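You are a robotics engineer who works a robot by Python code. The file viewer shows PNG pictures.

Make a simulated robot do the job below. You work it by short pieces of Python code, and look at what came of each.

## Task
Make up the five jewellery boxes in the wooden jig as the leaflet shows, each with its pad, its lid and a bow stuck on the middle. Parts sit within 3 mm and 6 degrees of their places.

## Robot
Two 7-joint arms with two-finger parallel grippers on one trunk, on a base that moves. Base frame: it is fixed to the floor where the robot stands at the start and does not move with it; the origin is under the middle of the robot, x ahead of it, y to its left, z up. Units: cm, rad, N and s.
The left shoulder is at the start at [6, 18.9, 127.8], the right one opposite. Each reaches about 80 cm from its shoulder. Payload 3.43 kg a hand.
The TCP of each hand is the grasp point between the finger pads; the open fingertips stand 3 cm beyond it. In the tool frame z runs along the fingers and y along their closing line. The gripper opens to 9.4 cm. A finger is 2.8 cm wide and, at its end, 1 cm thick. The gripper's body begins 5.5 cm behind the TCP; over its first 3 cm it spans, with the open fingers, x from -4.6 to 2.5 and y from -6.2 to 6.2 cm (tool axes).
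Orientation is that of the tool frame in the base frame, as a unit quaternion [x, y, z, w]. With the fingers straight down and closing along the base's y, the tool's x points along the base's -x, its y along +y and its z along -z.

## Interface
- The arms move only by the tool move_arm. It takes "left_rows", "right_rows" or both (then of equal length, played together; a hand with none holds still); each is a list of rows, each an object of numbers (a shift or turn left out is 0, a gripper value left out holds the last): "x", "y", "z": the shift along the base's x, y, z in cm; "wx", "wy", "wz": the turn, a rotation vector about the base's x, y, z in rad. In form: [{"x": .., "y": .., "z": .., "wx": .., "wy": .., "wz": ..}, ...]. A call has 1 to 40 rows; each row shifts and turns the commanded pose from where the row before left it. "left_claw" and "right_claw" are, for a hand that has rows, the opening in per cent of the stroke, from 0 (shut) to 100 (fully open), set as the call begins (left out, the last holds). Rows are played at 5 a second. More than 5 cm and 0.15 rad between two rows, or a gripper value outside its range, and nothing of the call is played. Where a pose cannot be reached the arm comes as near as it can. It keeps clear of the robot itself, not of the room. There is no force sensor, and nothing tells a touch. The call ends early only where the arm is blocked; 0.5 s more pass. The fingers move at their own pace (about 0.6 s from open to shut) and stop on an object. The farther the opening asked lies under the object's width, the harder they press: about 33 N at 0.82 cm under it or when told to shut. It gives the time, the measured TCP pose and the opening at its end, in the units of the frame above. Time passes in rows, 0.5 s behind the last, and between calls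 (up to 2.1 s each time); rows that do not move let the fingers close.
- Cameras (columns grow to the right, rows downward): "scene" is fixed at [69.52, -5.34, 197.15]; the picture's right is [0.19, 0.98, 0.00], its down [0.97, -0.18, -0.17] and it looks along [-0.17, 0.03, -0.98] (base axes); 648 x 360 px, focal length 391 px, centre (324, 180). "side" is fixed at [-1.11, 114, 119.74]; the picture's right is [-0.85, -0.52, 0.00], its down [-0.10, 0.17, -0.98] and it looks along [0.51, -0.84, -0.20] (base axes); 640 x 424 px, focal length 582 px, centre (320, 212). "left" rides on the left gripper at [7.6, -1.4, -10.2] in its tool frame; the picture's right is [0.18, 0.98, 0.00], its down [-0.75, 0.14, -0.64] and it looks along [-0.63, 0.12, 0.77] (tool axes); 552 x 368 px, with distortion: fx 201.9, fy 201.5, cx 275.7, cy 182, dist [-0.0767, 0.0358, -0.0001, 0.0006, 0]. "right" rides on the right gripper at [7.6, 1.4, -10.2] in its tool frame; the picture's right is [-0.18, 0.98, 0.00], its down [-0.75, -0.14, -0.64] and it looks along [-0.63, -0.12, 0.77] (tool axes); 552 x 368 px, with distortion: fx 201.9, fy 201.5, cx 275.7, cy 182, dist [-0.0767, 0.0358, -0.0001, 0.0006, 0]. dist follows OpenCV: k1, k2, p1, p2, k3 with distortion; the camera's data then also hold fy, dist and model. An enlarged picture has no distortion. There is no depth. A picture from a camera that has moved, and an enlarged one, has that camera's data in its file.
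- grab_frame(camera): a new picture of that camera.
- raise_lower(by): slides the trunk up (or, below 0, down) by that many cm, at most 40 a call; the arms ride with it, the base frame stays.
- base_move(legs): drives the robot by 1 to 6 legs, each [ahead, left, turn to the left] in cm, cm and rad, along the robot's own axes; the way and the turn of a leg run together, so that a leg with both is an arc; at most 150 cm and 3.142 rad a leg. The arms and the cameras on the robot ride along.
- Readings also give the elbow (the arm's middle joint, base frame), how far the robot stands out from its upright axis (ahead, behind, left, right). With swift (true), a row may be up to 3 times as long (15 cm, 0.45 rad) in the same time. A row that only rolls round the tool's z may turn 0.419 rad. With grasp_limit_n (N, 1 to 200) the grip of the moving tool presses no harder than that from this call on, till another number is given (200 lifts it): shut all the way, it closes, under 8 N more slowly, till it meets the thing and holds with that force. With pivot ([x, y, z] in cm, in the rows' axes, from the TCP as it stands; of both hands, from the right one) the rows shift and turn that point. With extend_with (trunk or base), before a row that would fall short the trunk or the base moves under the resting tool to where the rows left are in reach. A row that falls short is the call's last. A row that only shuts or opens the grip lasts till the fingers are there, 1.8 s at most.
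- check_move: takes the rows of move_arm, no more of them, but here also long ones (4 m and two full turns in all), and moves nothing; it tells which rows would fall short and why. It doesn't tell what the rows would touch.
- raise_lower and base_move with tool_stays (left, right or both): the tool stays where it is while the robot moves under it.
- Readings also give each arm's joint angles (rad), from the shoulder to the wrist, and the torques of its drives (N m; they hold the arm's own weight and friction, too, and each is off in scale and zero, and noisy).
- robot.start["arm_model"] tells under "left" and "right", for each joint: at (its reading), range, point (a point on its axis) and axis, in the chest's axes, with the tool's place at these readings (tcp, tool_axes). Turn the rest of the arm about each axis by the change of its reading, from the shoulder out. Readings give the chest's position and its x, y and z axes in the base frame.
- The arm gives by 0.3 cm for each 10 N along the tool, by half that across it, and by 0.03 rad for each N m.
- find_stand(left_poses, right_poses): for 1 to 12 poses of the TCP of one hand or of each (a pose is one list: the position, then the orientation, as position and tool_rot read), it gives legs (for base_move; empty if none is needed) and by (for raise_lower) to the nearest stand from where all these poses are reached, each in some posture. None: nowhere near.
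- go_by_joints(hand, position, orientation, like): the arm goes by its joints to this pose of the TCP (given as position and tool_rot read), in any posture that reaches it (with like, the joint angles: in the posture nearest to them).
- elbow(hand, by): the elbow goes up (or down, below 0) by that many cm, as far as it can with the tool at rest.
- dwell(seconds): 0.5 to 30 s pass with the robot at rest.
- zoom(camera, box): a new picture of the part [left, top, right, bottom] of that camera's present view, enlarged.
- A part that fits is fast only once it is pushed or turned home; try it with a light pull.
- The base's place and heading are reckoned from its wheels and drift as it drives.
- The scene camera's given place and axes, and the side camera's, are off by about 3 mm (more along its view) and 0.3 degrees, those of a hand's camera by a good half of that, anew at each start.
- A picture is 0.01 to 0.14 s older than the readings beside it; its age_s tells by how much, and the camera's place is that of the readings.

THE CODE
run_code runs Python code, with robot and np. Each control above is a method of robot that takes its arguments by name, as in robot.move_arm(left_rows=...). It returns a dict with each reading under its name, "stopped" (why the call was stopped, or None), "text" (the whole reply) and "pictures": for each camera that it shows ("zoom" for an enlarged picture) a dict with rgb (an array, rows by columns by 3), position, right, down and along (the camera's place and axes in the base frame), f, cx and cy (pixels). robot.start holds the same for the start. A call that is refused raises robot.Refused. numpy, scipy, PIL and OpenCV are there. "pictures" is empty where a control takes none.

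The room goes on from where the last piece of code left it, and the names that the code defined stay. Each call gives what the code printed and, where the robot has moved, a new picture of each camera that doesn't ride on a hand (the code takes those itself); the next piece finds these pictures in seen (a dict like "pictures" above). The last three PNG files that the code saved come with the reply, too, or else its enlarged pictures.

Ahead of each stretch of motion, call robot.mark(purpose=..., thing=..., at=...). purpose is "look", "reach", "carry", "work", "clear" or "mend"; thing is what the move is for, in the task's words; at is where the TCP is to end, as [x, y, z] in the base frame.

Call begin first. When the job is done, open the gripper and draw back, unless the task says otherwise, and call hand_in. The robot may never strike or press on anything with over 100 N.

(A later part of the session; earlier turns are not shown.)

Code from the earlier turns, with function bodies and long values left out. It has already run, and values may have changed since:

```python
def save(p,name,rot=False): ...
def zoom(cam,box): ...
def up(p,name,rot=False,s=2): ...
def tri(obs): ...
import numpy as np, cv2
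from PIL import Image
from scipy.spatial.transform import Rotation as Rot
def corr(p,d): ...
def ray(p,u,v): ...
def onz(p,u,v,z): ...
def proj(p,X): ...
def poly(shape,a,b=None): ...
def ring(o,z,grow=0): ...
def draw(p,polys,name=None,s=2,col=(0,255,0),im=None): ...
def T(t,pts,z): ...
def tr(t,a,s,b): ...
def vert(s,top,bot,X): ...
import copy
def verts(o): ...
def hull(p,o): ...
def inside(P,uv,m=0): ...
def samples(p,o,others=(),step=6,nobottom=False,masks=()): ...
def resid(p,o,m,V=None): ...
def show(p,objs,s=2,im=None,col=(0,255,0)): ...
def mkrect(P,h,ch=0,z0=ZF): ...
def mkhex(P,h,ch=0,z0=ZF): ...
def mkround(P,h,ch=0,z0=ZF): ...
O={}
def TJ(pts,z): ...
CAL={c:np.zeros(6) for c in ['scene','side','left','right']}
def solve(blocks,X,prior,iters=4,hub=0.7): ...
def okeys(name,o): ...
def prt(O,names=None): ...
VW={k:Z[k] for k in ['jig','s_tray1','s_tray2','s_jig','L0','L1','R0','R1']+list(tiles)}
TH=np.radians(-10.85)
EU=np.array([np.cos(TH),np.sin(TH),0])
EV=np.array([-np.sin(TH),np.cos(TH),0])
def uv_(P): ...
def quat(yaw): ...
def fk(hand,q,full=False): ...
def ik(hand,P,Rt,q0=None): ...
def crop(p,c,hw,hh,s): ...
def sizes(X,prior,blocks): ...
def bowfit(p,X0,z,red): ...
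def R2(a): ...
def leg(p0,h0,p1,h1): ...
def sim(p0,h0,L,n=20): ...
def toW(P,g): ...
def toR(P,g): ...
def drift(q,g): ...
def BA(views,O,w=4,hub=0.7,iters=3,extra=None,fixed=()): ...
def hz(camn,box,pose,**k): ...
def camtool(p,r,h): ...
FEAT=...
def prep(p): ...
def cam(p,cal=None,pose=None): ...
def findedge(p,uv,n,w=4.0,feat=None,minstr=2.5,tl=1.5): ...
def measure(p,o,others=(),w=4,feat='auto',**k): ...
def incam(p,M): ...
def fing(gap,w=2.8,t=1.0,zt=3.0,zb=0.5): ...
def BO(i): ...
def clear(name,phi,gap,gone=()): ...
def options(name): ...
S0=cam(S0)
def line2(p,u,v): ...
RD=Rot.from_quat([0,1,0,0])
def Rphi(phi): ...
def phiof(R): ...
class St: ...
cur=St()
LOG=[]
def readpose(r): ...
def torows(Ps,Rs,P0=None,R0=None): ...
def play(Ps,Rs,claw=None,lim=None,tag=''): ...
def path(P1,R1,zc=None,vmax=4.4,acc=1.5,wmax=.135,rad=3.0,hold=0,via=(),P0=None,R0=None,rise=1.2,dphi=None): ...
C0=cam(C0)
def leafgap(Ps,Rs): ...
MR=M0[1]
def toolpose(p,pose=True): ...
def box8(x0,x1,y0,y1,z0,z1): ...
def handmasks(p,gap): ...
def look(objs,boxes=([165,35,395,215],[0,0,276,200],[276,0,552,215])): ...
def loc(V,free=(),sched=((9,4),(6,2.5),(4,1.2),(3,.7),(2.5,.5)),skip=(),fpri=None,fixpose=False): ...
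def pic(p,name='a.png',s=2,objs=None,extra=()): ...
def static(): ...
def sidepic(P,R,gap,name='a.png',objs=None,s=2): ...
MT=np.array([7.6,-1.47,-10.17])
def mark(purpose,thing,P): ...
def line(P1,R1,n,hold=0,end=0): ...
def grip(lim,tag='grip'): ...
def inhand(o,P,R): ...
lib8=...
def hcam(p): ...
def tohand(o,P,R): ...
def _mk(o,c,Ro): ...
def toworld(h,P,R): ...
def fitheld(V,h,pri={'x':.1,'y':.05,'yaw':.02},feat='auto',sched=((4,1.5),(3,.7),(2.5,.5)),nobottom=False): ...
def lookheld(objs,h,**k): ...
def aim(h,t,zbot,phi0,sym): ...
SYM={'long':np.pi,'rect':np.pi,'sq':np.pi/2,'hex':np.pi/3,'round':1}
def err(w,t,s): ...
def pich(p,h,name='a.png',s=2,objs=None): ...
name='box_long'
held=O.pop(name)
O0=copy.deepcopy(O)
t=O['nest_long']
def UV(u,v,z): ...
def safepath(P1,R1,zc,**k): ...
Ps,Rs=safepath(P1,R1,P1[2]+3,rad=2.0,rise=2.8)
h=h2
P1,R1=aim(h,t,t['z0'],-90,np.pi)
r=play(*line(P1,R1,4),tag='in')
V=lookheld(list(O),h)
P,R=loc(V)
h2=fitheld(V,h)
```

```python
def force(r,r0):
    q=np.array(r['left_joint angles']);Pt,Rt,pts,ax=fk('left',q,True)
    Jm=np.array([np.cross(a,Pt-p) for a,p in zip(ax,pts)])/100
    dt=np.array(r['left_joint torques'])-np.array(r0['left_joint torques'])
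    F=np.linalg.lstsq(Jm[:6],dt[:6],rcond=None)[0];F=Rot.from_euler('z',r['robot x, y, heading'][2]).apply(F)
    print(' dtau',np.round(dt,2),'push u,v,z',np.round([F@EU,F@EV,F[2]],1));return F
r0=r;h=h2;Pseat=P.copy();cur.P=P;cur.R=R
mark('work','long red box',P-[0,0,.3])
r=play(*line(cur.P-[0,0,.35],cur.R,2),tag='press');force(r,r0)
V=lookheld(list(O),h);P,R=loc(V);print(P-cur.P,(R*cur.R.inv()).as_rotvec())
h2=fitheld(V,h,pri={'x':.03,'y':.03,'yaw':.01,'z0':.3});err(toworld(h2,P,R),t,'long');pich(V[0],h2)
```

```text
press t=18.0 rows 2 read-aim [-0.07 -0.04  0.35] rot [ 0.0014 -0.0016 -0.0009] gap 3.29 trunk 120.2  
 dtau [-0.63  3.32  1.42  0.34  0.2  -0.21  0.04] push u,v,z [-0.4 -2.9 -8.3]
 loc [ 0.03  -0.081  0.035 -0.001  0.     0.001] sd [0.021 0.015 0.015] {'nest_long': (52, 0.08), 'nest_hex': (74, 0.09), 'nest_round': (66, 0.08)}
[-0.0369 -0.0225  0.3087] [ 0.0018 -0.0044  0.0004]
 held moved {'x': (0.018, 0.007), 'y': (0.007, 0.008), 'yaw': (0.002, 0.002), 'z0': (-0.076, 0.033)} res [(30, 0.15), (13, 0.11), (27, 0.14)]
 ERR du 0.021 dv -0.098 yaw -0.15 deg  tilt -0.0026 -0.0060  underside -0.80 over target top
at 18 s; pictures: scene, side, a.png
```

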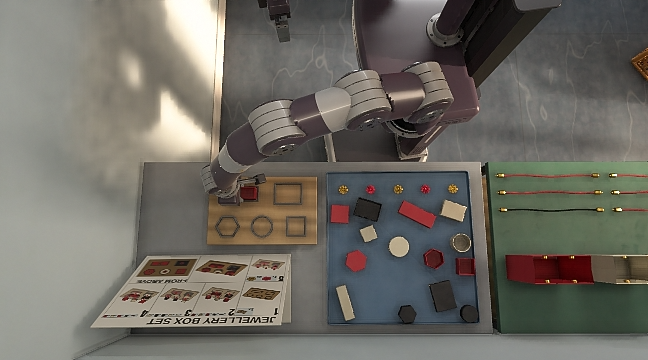

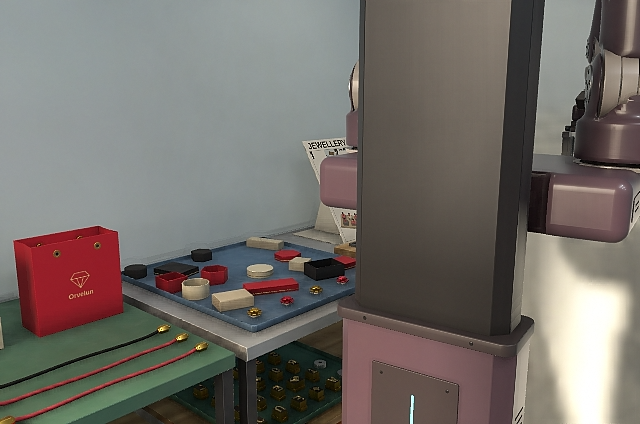

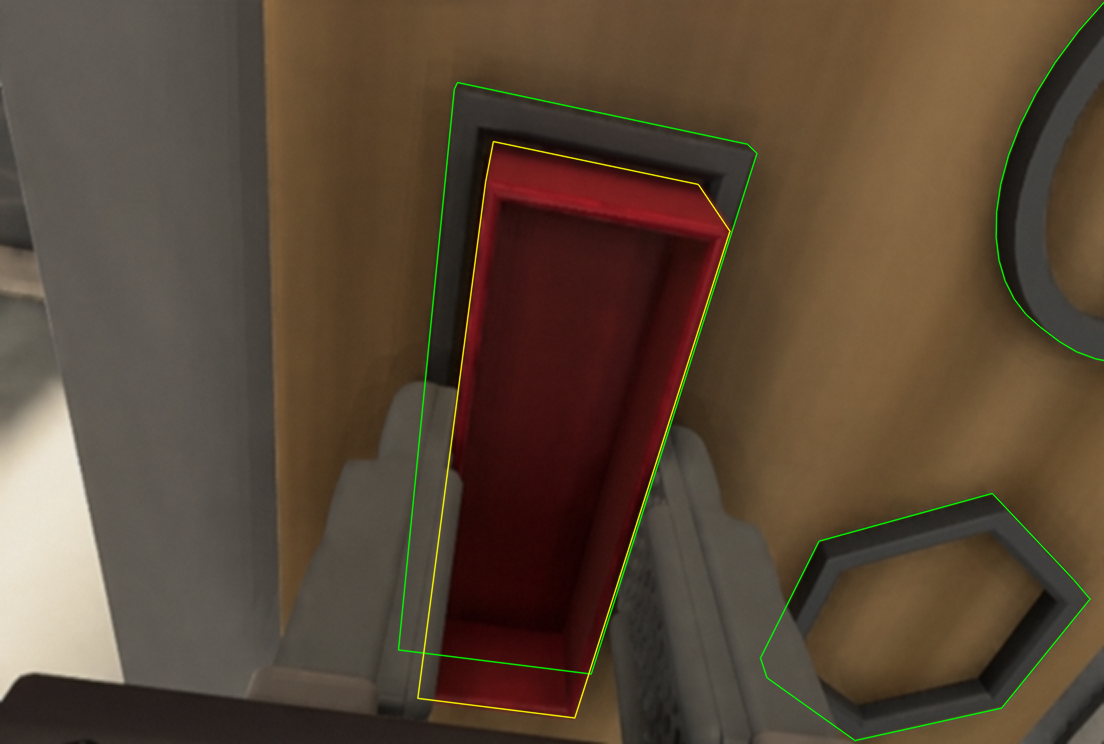

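```python
mark('work','long red box',Pseat+[0,0,.2])
r=play(*line(cur.P+[0,0,.55],cur.R,2),tag='pull');force(r,r0)
V=lookheld(list(O),h);P,R=loc(V);print(P-cur.P,P-Pseat)
h2=fitheld(V,h,pri={'x':.03,'y':.03,'yaw':.01,'z0':.3});err(toworld(h2,P,R),t,'long');pich(V[0],h2)
```

```text
pull t=18.8 rows 2 read-aim [-0.13 -0.16 -0.07] rot [ 0.0017  0.0012 -0.0009] gap 3.29 trunk 120.3  
 dtau [-0.31  0.24  0.03  0.06 -0.07  0.24  0.07] push u,v,z [-0.6  0.  -0.1]
 loc [ 0.11   0.035  0.075  0.    -0.     0.001] sd [0.021 0.016 0.015] {'nest_long': (51, 0.06), 'nest_hex': (74, 0.07), 'nest_round': (66, 0.09)}
[-0.1208  0.0031 -0.0412] [-0.1208  0.0031  0.1588]
 held moved {'x': (0.006, 0.006), 'y': (0.009, 0.008), 'yaw': (0.003, 0.002), 'z0': (-0.078, 0.033)} res [(30, 0.09), (13, 0.08), (27, 0.09)]
 ERR du -0.072 dv -0.084 yaw -0.15 deg  tilt -0.0046 -0.0028  underside -0.60 over target top
at 19 s; pictures: scene, side, a.png
```

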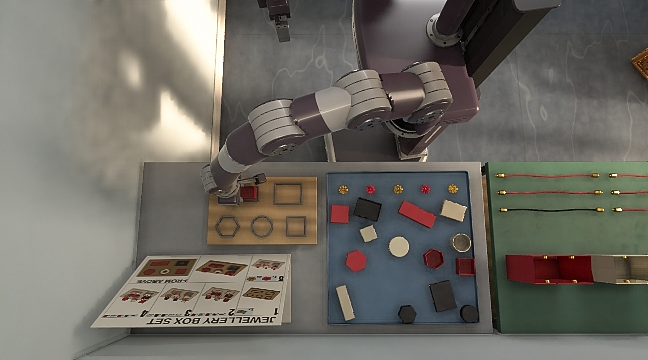

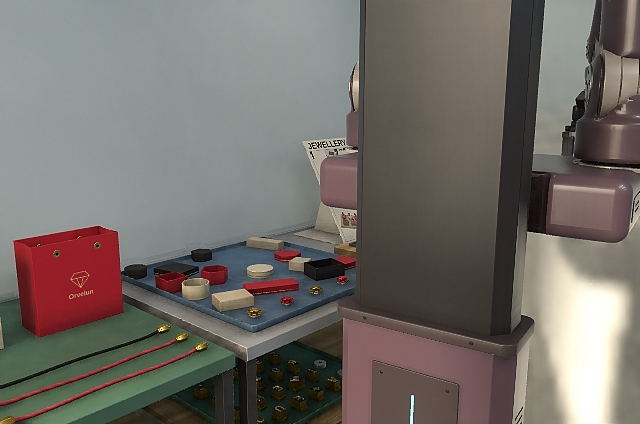

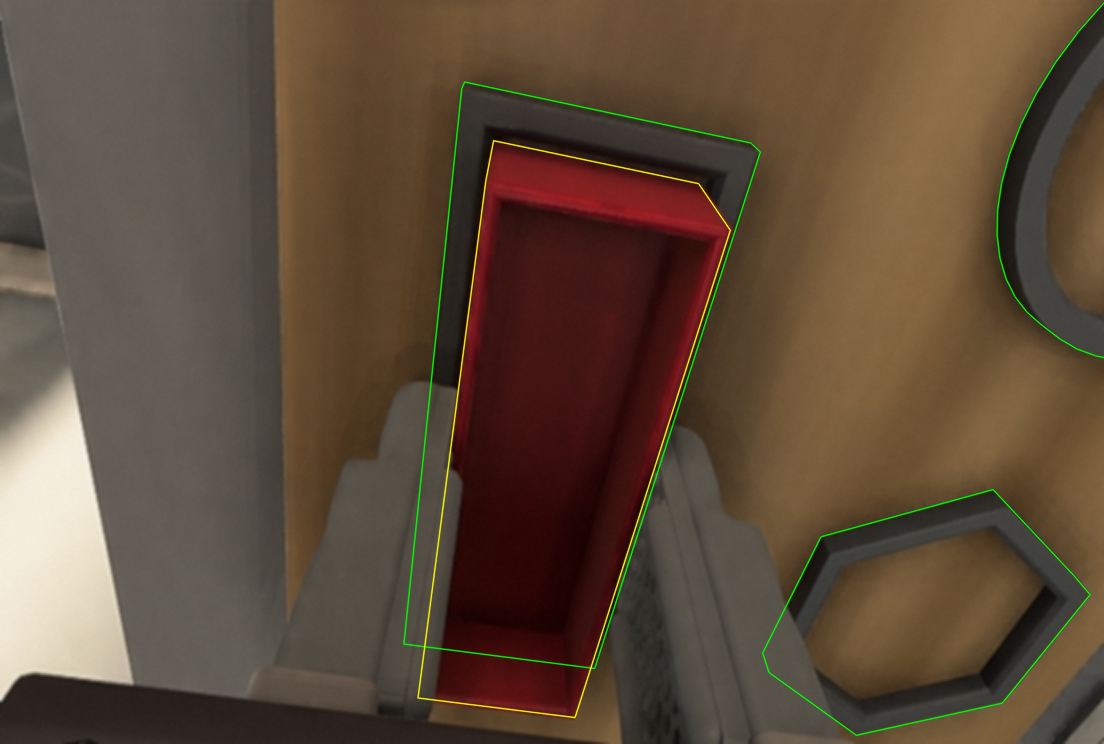

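```python
cur.P,cur.R=P,R
P1=Pseat+.02*EV-[0,0,.05];P1[:2]=P[:2]+(.06*EU+.05*EV)[:2]
mark('carry','long red box',P1)
r=play(*line(P1,cur.R,2),tag='set');force(r,r0)
ZN=O['nest_long']['z0']
def settle(name,held,s):
    t=O['nest_'+s];O[name]=dict(held,x=t['x'],y=t['y'],yaw=t['yaw'] if s!='round' else 0,z0=ZN,bg='wood',tx=0,ty=0,nobottom=True)
settle('box_long',held,'long')
NAME={'long':'long red','rect':'black','hex':'six-sided red','round':'round cream','sq':'square red'}
def nm(name):
    t,s=name.split('_')
    if t=='pad': return 'pad of the %s box'%NAME[s]
    return '%s %s'%(NAME[s],t)
def phi_near(o,s,phi0):
    if s=='round': return phi0
    y=np.degrees(o['yaw']-TH);st={'hex':60,'long':180}.get(s,90);y+=90
    return y+st*np.round((phi0-y)/st)
TIP={'box':1.25,'pad':1.25,'lid':.25}
def goto(name,phi0,gap,hold=2,up=1.0,zc=None):
    o=O[name];t,s=name.split('_');ph=phi_near(o,s,phi0)
    P1=np.array([o['x'],o['y'],o['z0']+o['h']+up+3])
    zc=zc or max(ZN+2.73+1.6+3,cur.P[2]+2.5)
    mark('reach',nm(name),[o['x'],o['y'],o['z0']+TIP[t]+3])
    Ps,Rs=safepath(P1,Rphi(ph),zc,rad=2.0,rise=2.0,hold=hold)
    c=robot.check_move(left_rows=torows(Ps,Rs))['text']
    if 'every row' not in c: print(c);raise RuntimeError('reach')
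    return play(Ps,Rs,claw=gap,tag='hover '+name)
def release(name,gap,rise=0):
    mark('clear',nm(name),cur.P+[0,0,rise]);return play([cur.P],[cur.R],claw=gap,tag='open')
def lookpick(name):
    global V
    V=look(list(O));P,R=loc(V,free=[name],fpri={'x':.05,'y':.05,'yaw':.02});print(' at-aim',P-cur.P,(R*cur.R.inv()).as_rotvec());pic(V[0]);return P,R
r=goto('box_rect',-107,6.3)
P,R=lookpick('box_rect')
def scenefit(names,box=[208,180,316,240],pri={'x':.2,'y':.2,'yaw':.05},name='b.png',feat='auto'):
    p=zoom('scene',box);p['cam']='scene';q=cam(p)
    for n in names:
        o=O[n];X={k:float(o[k]) for k in pri if not(k=='yaw' and o['shape']=='round')};X0=dict(X)
        for w,hub in ((4,1.5),(3,.7),(2.5,.5)):
            m=measure(q,dict(o,**X),w=w,feat=feat,nobottom=True)
            sd,rs=solve([(list(X),lambda X:resid(q,dict(o,**X),m),4)],X,{k:(X0[k],pri[k]) for k in X},2,hub)
        o.update(X);t=O['nest_'+n.split('_')[1]];s=n.split('_')[1]
        a=0 if s=='round' else (o['yaw']-t['yaw']+SYM[s]/2)%SYM[s]-SYM[s]/2
        print(' ',n,'off nest u,v',np.round(uv_([o['x']-t['x'],o['y']-t['y']]),3),'yaw %.2f'%np.degrees(a),'res %.2f n %d'%(np.median(np.abs(rs[0])),len(rs[0])))
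    Image.fromarray(show(q,[O[n] for n in names],2)).save(name);return p
ps=scenefit(['box_long'])
```

```text
set t=19.3 rows 2 read-aim [-0.1   0.04  0.16] rot [ 0.0004  0.0012 -0.001 ] gap 3.29 trunk 120.3  
 dtau [-0.1   0.52  0.34  0.03  0.12  0.27 -0.05] push u,v,z [-0.3  0.  -0.9]
 leaflet gap 10.8
hover box_rect t=23.0 rows 15 read-aim [-0.02  0.14  0.01] rot [ 0.0014  0.0055 -0.0054] gap 6.31 trunk 120.5  
 loc [-0.033  0.096 -0.02   0.003 -0.001 -0.002] sd [0.017 0.026 0.012] {'lid_sq': (21, 0.14), 'box_rect': (135, 0.15), 'pad_sq': (101, 0.24), 'lid_hex': (63, 0.43), 'lid_round': (17, 0.29), 'pad_long': (22, 0.34)}
 moved {('box_rect', 'x'): (np.float64(-0.02), 0.009), ('box_rect', 'y'): (np.float64(0.016), 0.008), ('box_rect', 'yaw'): (np.float64(0.002), 0.002)}
 at-aim [0.0336 0.1509 0.1309] [ 0.0051  0.0042 -0.0016]
  box_long off nest u,v [-0.098 -0.029] yaw -0.01 res 0.05 n 26
at 23 s; pictures: scene, side, a.png, b.png
```

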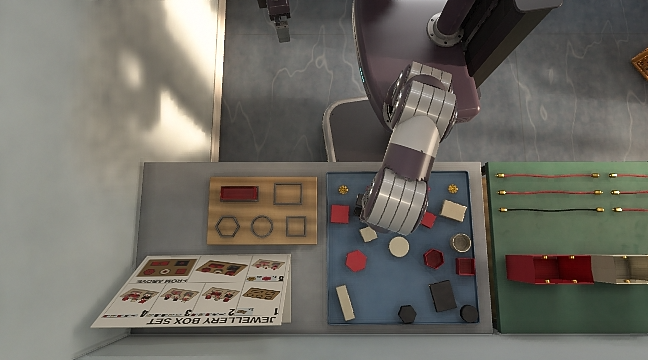

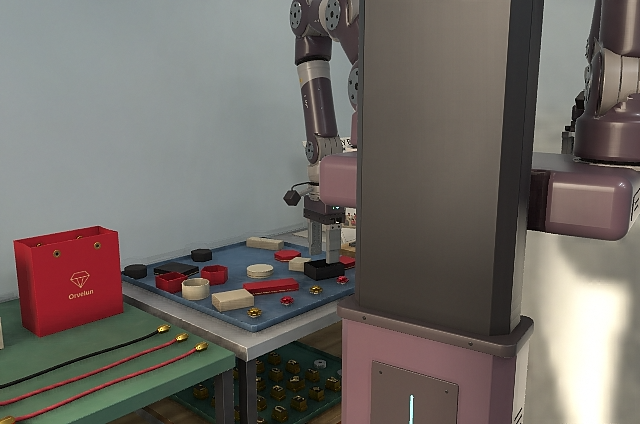

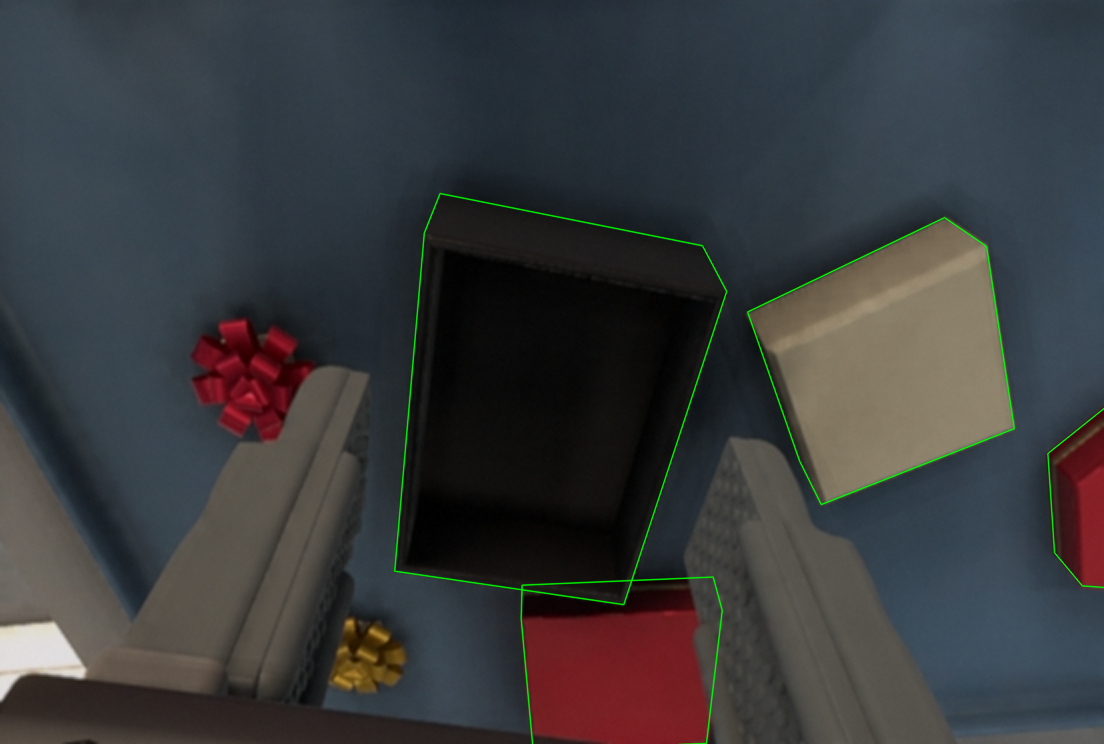

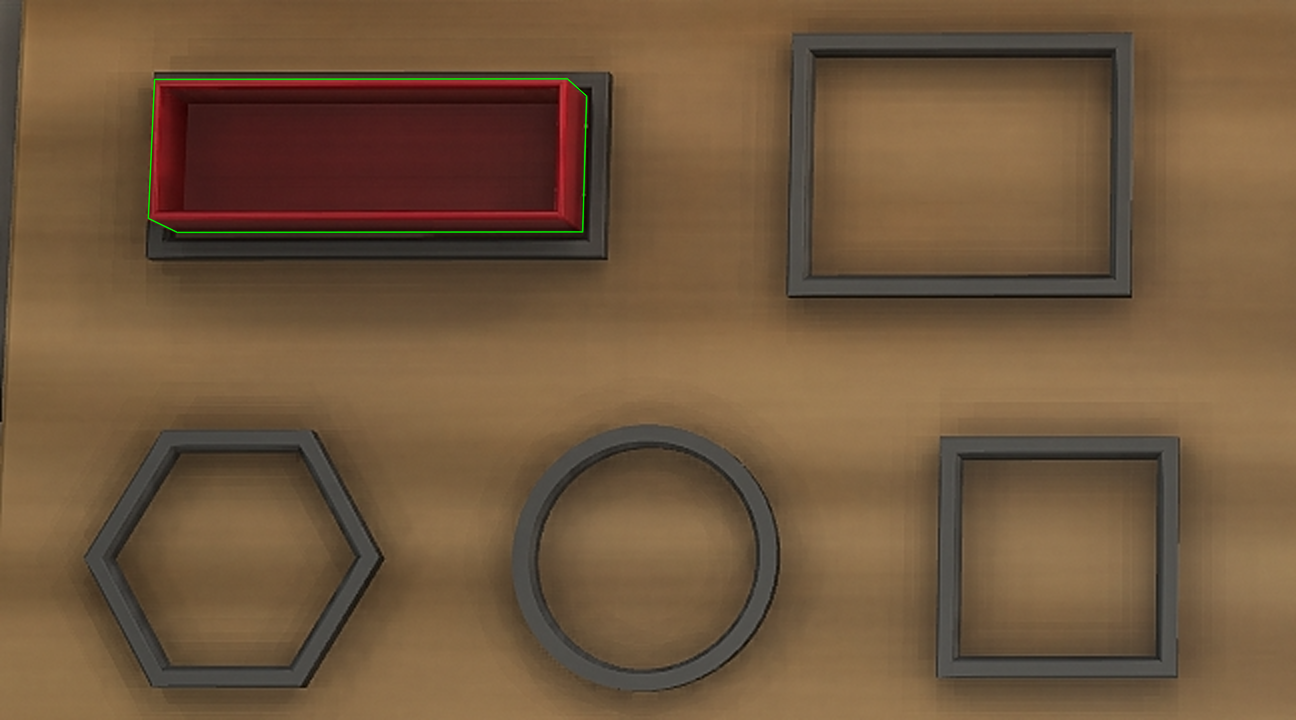

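```python
CMD=St();CMD.P=P.copy();CMD.R=R;TRK=[]
_play=play
def play(Ps,Rs,claw=None,lim=None,tag=''):
    P0,R0=cur.P.copy(),cur.R
    r=_play(Ps,Rs,claw,lim,tag)
    CMD.path=[(CMD.P+(p-P0),q*R0.inv()*CMD.R) for p,q in zip([P0]+list(Ps),[R0]+list(Rs))]
    CMD.P,CMD.R=CMD.path[-1];CMD.tag=tag;CMD.all=getattr(CMD,'all',[])+[(tag,CMD.path,r)]
    return r
def track(P,R):
    TRK.append((CMD.tag,len(CMD.all)-1,CMD.P.copy(),CMD.R,P,R,cur.r));d=P-CMD.P
    print(' true-cmd u,v,z',np.round([d@EU,d@EV,d[2]],3),np.round((R*CMD.R.inv()).as_rotvec(),4))
def pick(name,P,R,lim,tip=None,phi=None):
    global V,h,held
    o=O[name];t,s=name.split('_');cur.P,cur.R=P,R
    ph=phi_near(o,s,phiof(R))
    P1=np.array([o['x'],o['y'],o['z0']+(tip or TIP[t])+3])
    play(*line(P1,Rphi(ph),3),tag='down');r=grip(lim)
    V=look(list(O));P,R=loc(V,free=[name]);track(P,R);pic(V[0],'c.png')
    h=tohand(o,P,R);print(' in hand',{k:round(float(h[k]),3) for k in ('x','y','z0','yaw','tx','ty')},'gap',r['left_finger_gap'])
    cur.P,cur.R=P,R;held=O.pop(name);return h
def carry(name,t,phi0,over=.5,zc=None):
    global V,h
    s=name.split('_')[1];hh=dict(h,tx=0,ty=0)
    P1,R1=aim(hh,t,t['z0']+t['h']+over,phi0,SYM[s]);mark('carry',nm(name),P1-[0,0,over+.7])
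    zc=zc or max(P1[2]+2.5,ZN+2.73+1.5-h['z0'])
    Ps,Rs=safepath(P1,R1,zc,rad=2.0,rise=2.8)
    c=robot.check_move(left_rows=torows(Ps,Rs))['text']
    if 'every row' not in c: print(c);raise RuntimeError('reach')
    play(Ps,Rs,tag='carry '+name)
    return check(t,s)
def check(t,s,free=(),skip=(),pri={'x':.05,'y':.03,'yaw':.01},**k):
    global V,h2
    V=lookheld(list(O),h);P,R=loc(V,free=free,skip=skip,fpri={'x':.04,'y':.04,'yaw':.01});track(P,R)
    h2=fitheld(V,h,pri,**k);err(toworld(h2,P,R),t,s);pich(V[0],h2);return P,R
pick('box_rect',P,R,15,tip=1.4)
t=O['nest_rect'];P,R=carry('box_rect',t,-90)
```

```text
down t=24.0 rows 3 read-aim [-0.08 -0.18 -0.15] rot [ 0.0041  0.0048 -0.0053] gap 6.31 trunk 120.5  
grip t=25.5 rows 1 read-aim [-0.06 -0.2  -0.1 ] rot [-0.0031  0.0052  0.0036] gap 5.12 trunk 120.5  
 loc [-0.053  0.104 -0.107  0.004 -0.001 -0.002] sd [0.014 0.023 0.011] {'box_rect': (89, 0.14), 'pad_sq': (107, 0.25), 'lid_round': (16, 0.34), 'lid_hex': (58, 0.56), 'pad_long': (17, 0.43)}
 moved {('box_rect', 'x'): (np.float64(0.014), 0.012), ('box_rect', 'y'): (np.float64(-0.046), 0.009), ('box_rect', 'yaw'): (np.float64(-0.001), 0.003)}
 true-cmd u,v,z [-0.021 -0.101 -0.03 ] [0.0004 0.0038 0.0051]
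 in hand {'x': -0.073, 'y': 0.035, 'z0': -4.37, 'yaw': 1.565, 'tx': 0.004, 'ty': 0.001} gap 5.12
 leaflet gap 12.3
carry box_rect t=27.9 rows 10 read-aim [ 0.06 -0.07 -0.09] rot [ 0.001  -0.0044 -0.0011] gap 5.12 trunk 120.4  
 loc [ 0.037 -0.073  0.051 -0.001  0.    -0.   ] sd [0.02  0.023 0.009] {'nest_long': (22, 0.07), 'nest_rect': (55, 0.07), 'nest_sq': (92, 0.12), 'nest_round': (17, 0.11)}
 true-cmd u,v,z [ 0.05  -0.101 -0.112] [-0.0022 -0.0012  0.005 ]
 held moved {'x': (0.012, 0.006), 'y': (-0.036, 0.007), 'yaw': (0.004, 0.002)} res [(29, 0.14), (17, 0.09), (25, 0.14)]
 ERR du 0.050 dv -0.013 yaw 0.20 deg  tilt -0.0007 -0.0088  underside 0.42 over target top
at 28 s; pictures: scene, side, c.png, a.png
```

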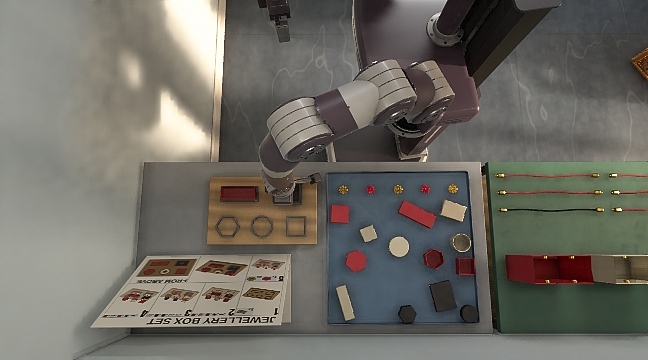

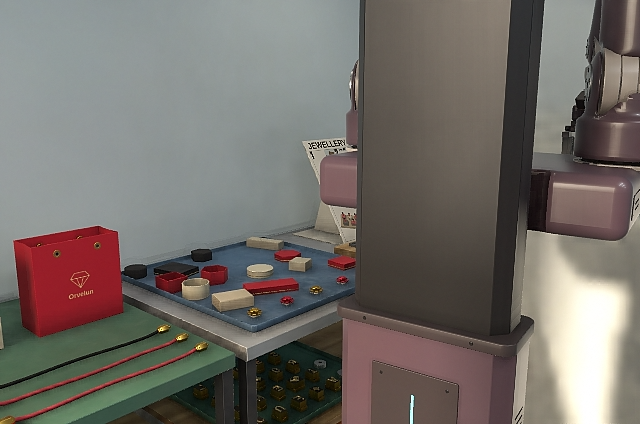

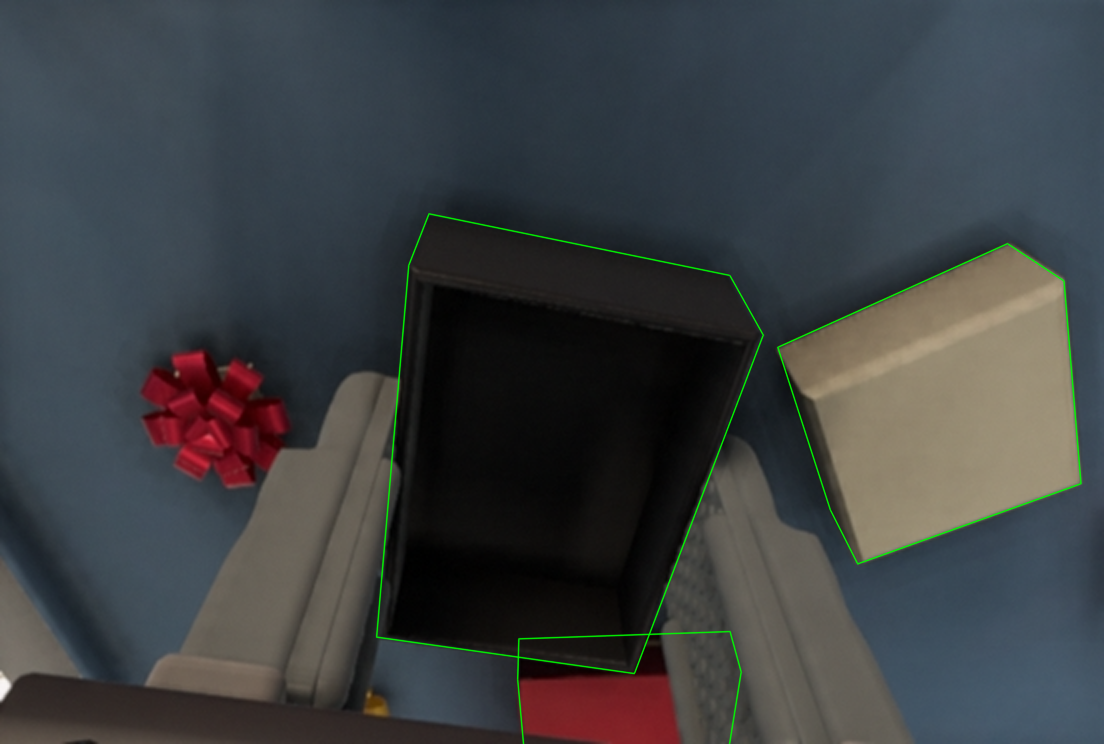

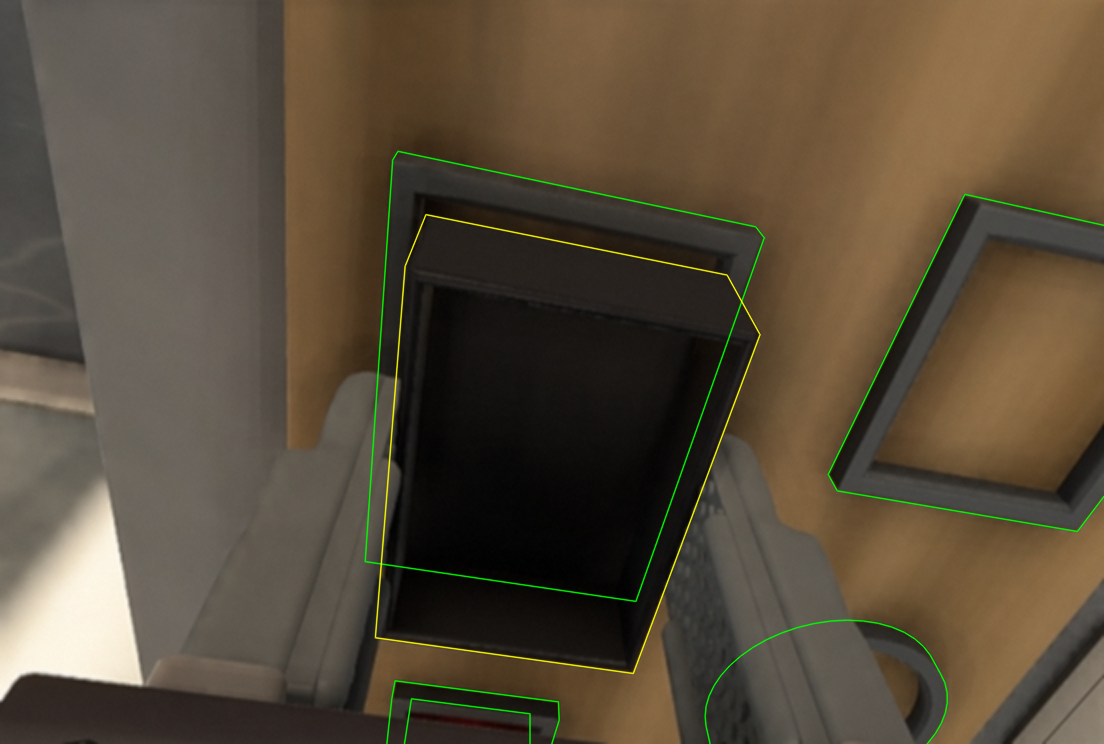

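```python
def lower(t,s,P,R,zbot,n=3,**k):
    global h
    h=h2;cur.P,cur.R=P,R;w=toworld(h,P,R);r0=cur.r
    a=0 if s=='round' else (w['yaw']-t['yaw']+SYM[s]/2)%SYM[s]-SYM[s]/2
    P1=P+[t['x']-w['x'],t['y']-w['y'],zbot-w['z0']]
    r=play(*line(P1,Rot.from_euler('z',-a*.7)*R,n),tag='lower');F=force(r,r0)
    P,R=check(t,s,**k);return P,R,F
P,R,F=lower(t,'rect',P,R,ZN-.1)
w=toworld(h2,P,R);print('seat',w['z0']-ZN)
if abs(w['z0']-ZN)<.12 and abs(F[2])<8:
    cur.P,cur.R=P,R;settle('box_rect',held,'rect')
    r=goto('box_hex',-113,6.3);P,R=lookpick('box_hex');track(P,R)
    ps=scenefit(['box_long','box_rect'])
```

```text
lower t=28.8 rows 3 read-aim [-0.05 -0.12 -0.05] rot [0.0024 0.0006 0.0015] gap 5.12 trunk 120.4  
 dtau [ 0.53 -0.03  0.24  0.11 -0.54  0.2   0.37] push u,v,z [1.2 1.2 0.5]
 loc [-0.013 -0.082  0.079 -0.     0.     0.001] sd [0.025 0.025 0.016] {'nest_rect': (50, 0.1), 'nest_sq': (90, 0.1), 'nest_round': (9, 0.05)}
 true-cmd u,v,z [ 0.03  -0.054 -0.066] [-0.0028  0.      0.0067]
 held moved {'x': (0.005, 0.004), 'y': (-0.007, 0.007), 'yaw': (0.001, 0.002)} res [(41, 0.1), (26, 0.13), (39, 0.1)]
 ERR du -0.030 dv 0.040 yaw 0.20 deg  tilt -0.0013 -0.0076  underside -0.75 over target top
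seat -0.05468815184934783
 leaflet gap 8.6
hover box_hex t=34.1 rows 17 read-aim [-0.34 -0.04 -0.34] rot [-0.0027  0.0008 -0.0027] gap 6.33 trunk 120.4  
 loc [ 0.098 -0.083 -0.115 -0.003 -0.003 -0.001] sd [0.009 0.011 0.005] {'lid_long': (31, 0.16), 'lid_round': (61, 0.16), 'box_hex': (144, 0.09), 'box_round': (58, 0.16), 'box_sq': (41, 0.08), 'lid_rect': (81, 0.36), 'pad_rect': (66, 0.81), 'pad_hex': (36, 0.41)}
 moved {('box_hex', 'x'): (np.float64(0.0), 0.006), ('box_hex', 'y'): (np.float64(-0.014), 0.005), ('box_hex', 'yaw'): (np.float64(0.002), 0.004)}
 at-aim [-0.0996  0.1012 -0.0054] [-0.0055  0.003  -0.0029]
 true-cmd u,v,z [-0.087  0.027 -0.072] [-0.0081  0.0041  0.0038]
  box_long off nest u,v [-0.098 -0.026] yaw -0.02 res 0.04 n 26
  box_rect off nest u,v [-0.037  0.067] yaw -0.14 res 0.08 n 27
at 34 s; pictures: scene, side, a.png, b.png
```

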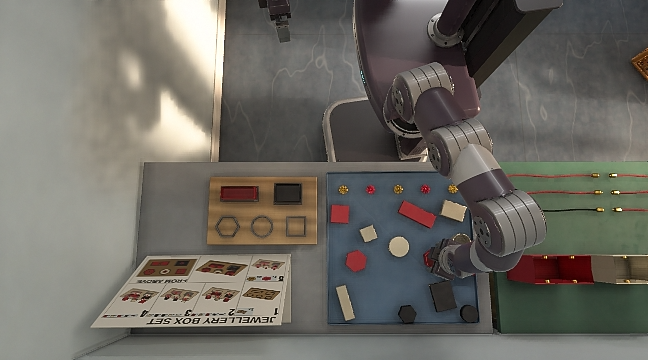

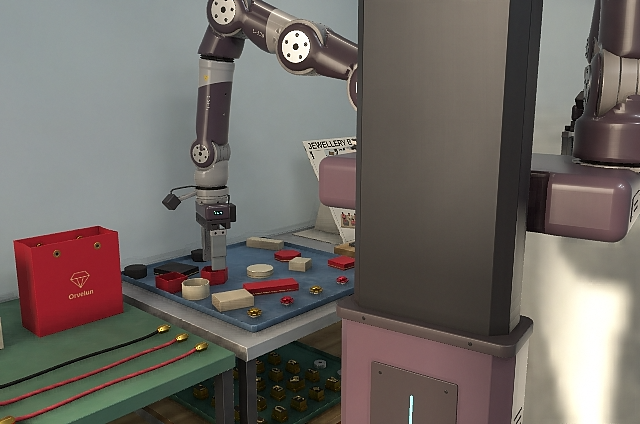

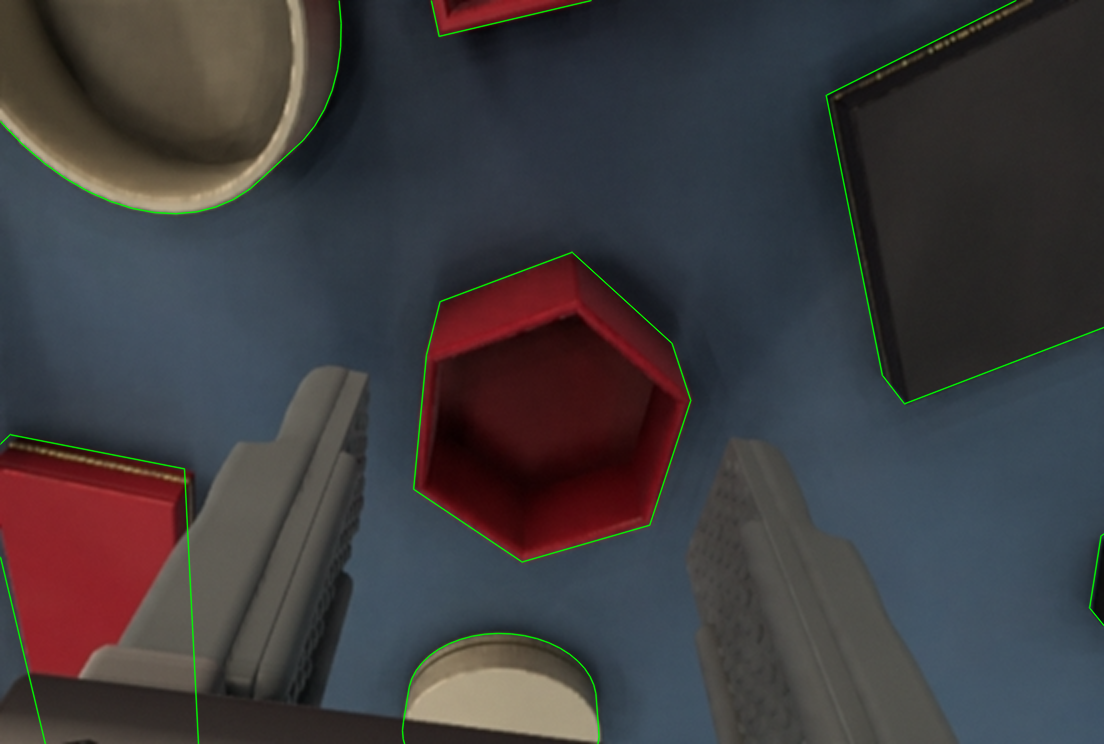

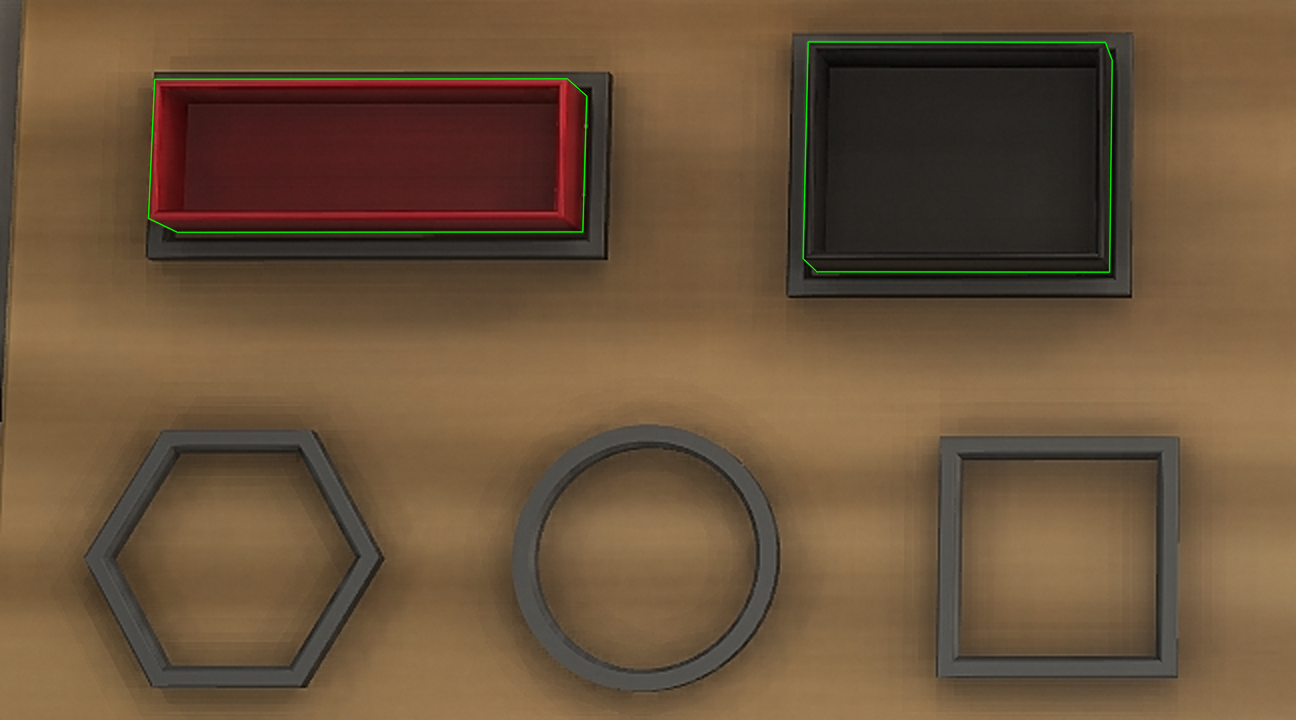

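```python
for a,b in [((535,256),(118,232)),((534,284),(98,226))]:
    X_,e=tri([ray(C0,*a),ray(S0,*b)]);print('bag',uv_(X_),X_[2],e[0])
pick('box_hex',P,R,15)
t=O['nest_hex'];P,R=carry('box_hex',t,-90)
```

```text
bag [71.1937 61.3837] 95.36645422768018 0.2833519165069001
bag [78.3597 60.9991] 95.11702823281098 0.12403870603388298
down t=35.1 rows 3 read-aim [ 0.04 -0.1  -0.13] rot [ 0.0045  0.0001 -0.0094] gap 6.33 trunk 120.4  
grip t=36.6 rows 1 read-aim [ 0.02 -0.09 -0.09] rot [ 0.0063 -0.0034 -0.0049] gap 4.85 trunk 120.4  
 loc [ 0.138 -0.101 -0.192 -0.002 -0.002 -0.   ] sd [0.008 0.009 0.004] {'lid_long': (28, 0.21), 'lid_round': (10, 0.33), 'box_hex': (108, 0.23), 'box_round': (56, 0.2), 'box_sq': (38, 0.11), 'lid_rect': (81, 0.22), 'pad_rect': (46, 0.46), 'pad_hex': (37, 0.42)}
 moved {('box_hex', 'x'): (np.float64(0.12), 0.007), ('box_hex', 'y'): (np.float64(-0.157), 0.006), ('box_hex', 'yaw'): (np.float64(-0.004), 0.005)}
 true-cmd u,v,z [ 0.072 -0.035 -0.008] [-0.0045  0.004  -0.0019]
 in hand {'x': 0.078, 'y': 0.022, 'z0': -4.314, 'yaw': 2.62, 'tx': 0.002, 'ty': -0.003} gap 4.85
 leaflet gap 3.3
carry box_hex t=41.5 rows 19 read-aim [ 0.05 -0.06 -0.1 ] rot [ 0.0053 -0.0034  0.004 ] gap 4.84 trunk 120.2  
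 loc [ 0.067 -0.043  0.153 -0.002  0.002  0.001] sd [0.024 0.021 0.014] {'nest_long': (26, 0.11), 'nest_hex': (74, 0.14), 'nest_round': (31, 0.15), 'box_long': (42, 0.15)}
 true-cmd u,v,z [ 0.059 -0.05  -0.016] [-0.0029 -0.0057  0.0032]
 held moved {'x': (-0.019, 0.005), 'y': (0.004, 0.008), 'yaw': (0.001, 0.005)} res [(44, 0.51), (28, 0.18), (36, 0.43)]
 ERR du 0.012 dv 0.016 yaw 0.33 deg  tilt -0.0005 -0.0089  underside 0.49 over target top
at 42 s; pictures: scene, side, c.png, a.png
```

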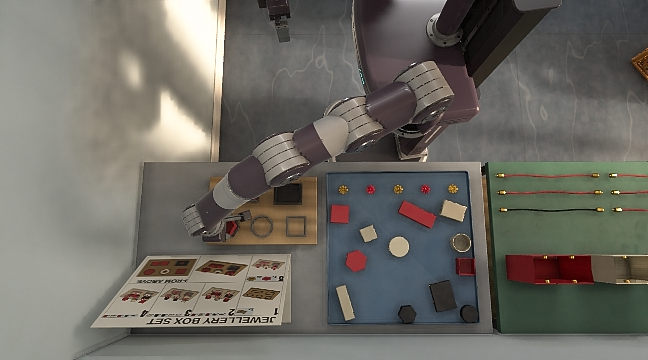

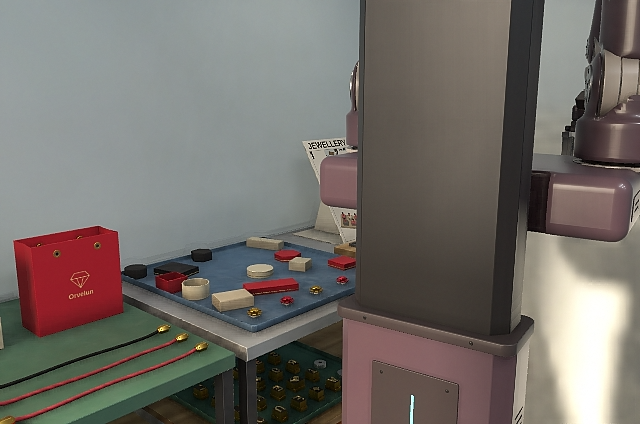

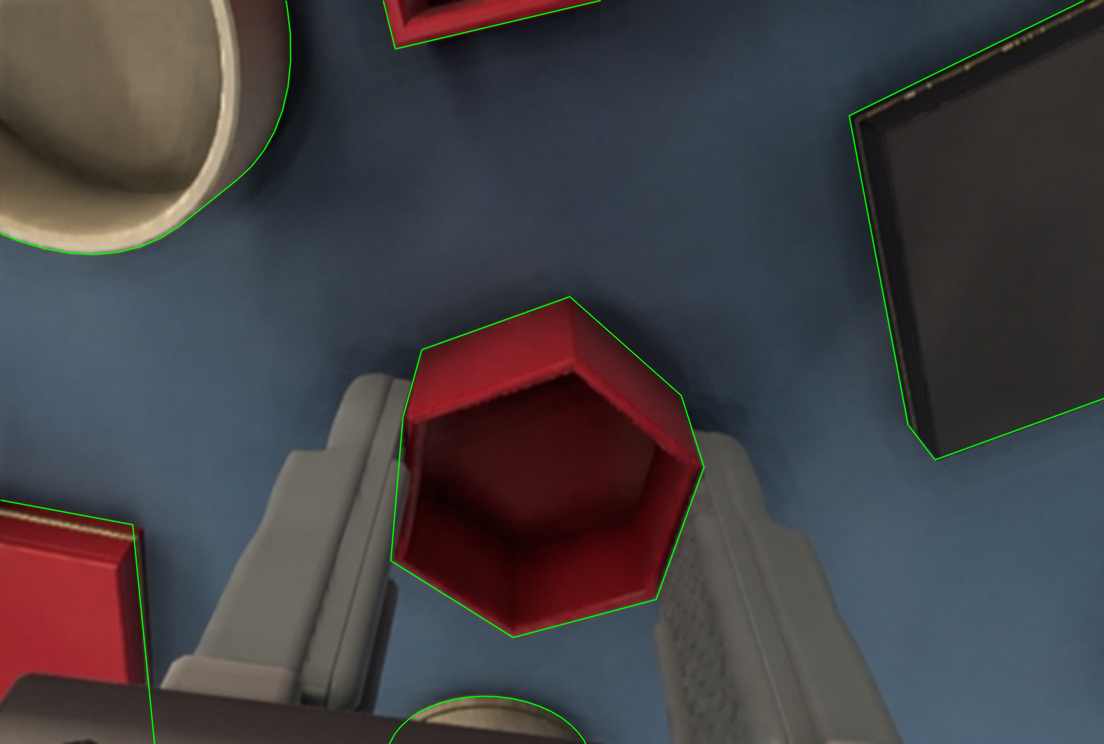

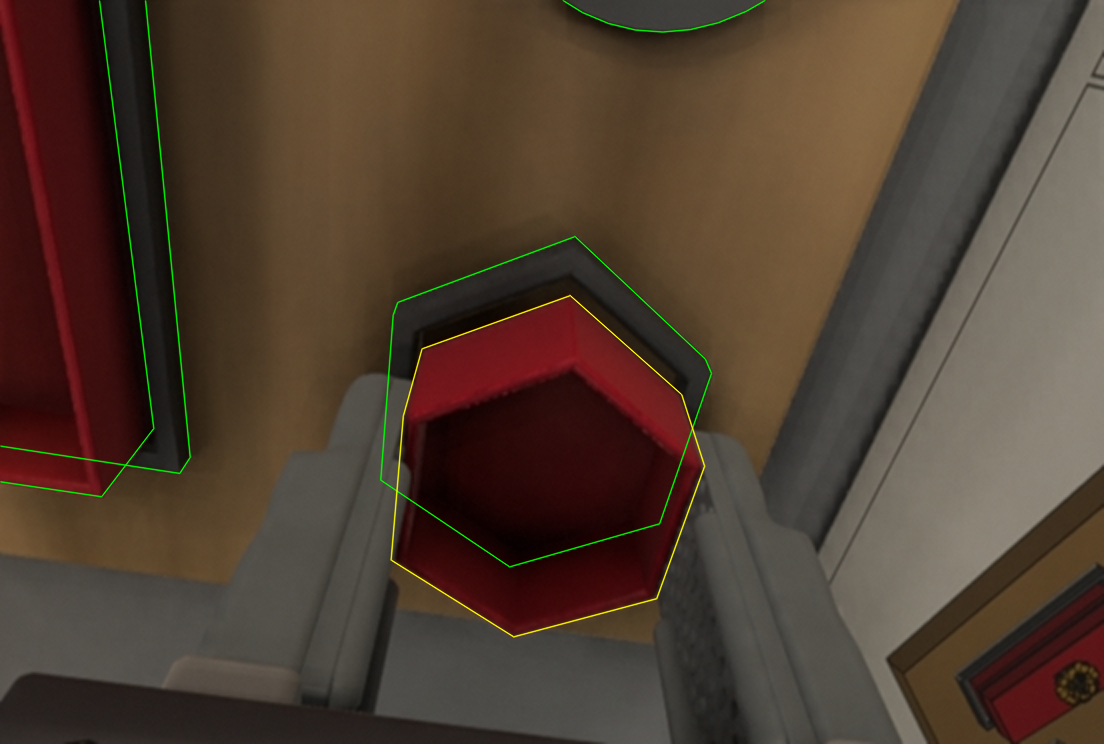

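```python
P,R,F=lower(t,'hex',P,R,ZN-.1)
w=toworld(h2,P,R);print('seat',w['z0']-ZN)
if abs(w['z0']-ZN)<.12 and abs(F[2])<8:
    cur.P,cur.R=P,R;settle('box_hex',held,'hex')
    r=goto('box_sq',-92,5.9);P,R=lookpick('box_sq');track(P,R)
    ps=scenefit(['box_long','box_rect','box_hex'])
    print(clear('box_sq',-91.8,5.4,[n for n in O if O[n]['bg']=='wood']))
```

```text
lower t=42.5 rows 3 read-aim [-0.13 -0.05  0.07] rot [0.0038 0.0026 0.0029] gap 4.84 trunk 120.2  
 dtau [-0.76  1.16  0.41  0.07  0.25 -0.29 -0.02] push u,v,z [-0.4 -2.2 -3. ]
 loc [-0.052  0.114  0.065 -0.002  0.001  0.002] sd [0.022 0.019 0.013] {'nest_long': (27, 0.1), 'nest_hex': (70, 0.13), 'nest_round': (31, 0.12), 'box_long': (41, 0.17)}
 true-cmd u,v,z [ 0.037 -0.037  0.121] [-0.0011 -0.0063  0.0071]
 held moved {'x': (0.039, 0.008), 'y': (0.046, 0.012), 'yaw': (0.003, 0.006)} res [(43, 0.94), (27, 1.16), (35, 1.07)]
 ERR du 0.025 dv -0.020 yaw 0.48 deg  tilt 0.0013 -0.0095  underside -0.65 over target top
seat 0.03643219622146887
 leaflet gap 4.1
hover box_sq t=48.1 rows 22 read-aim [-0.07 -0.11 -0.18] rot [-0.0006  0.0072 -0.005 ] gap 5.92 trunk 120.3  
 loc [ 0.062 -0.171  0.034 -0.004 -0.001 -0.002] sd [0.017 0.023 0.006] {'lid_long': (13, 0.26), 'box_round': (67, 0.2), 'box_sq': (158, 0.26), 'lid_rect': (38, 0.5), 'pad_round': (74, 0.5), 'pad_rect': (64, 0.57)}
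 moved {('box_sq', 'x'): (np.float64(-0.015), 0.008), ('box_sq', 'y'): (np.float64(0.002), 0.008), ('box_sq', 'yaw'): (np.float64(0.001), 0.003)}
 at-aim [ 0.0406  0.0913 -0.1699] [-0.0042  0.0098 -0.0024]
 true-cmd u,v,z [ 0.06   0.06  -0.049] [-0.0055  0.0036  0.0048]
  box_long off nest u,v [-0.098 -0.029] yaw -0.01 res 0.05 n 26
  box_rect off nest u,v [-0.038  0.068] yaw -0.11 res 0.07 n 28
  box_hex off nest u,v [-0.033  0.007] yaw -0.05 res 0.07 n 26
[('box_round', 0.37)]
at 48 s; pictures: scene, side, a.png, b.png
```

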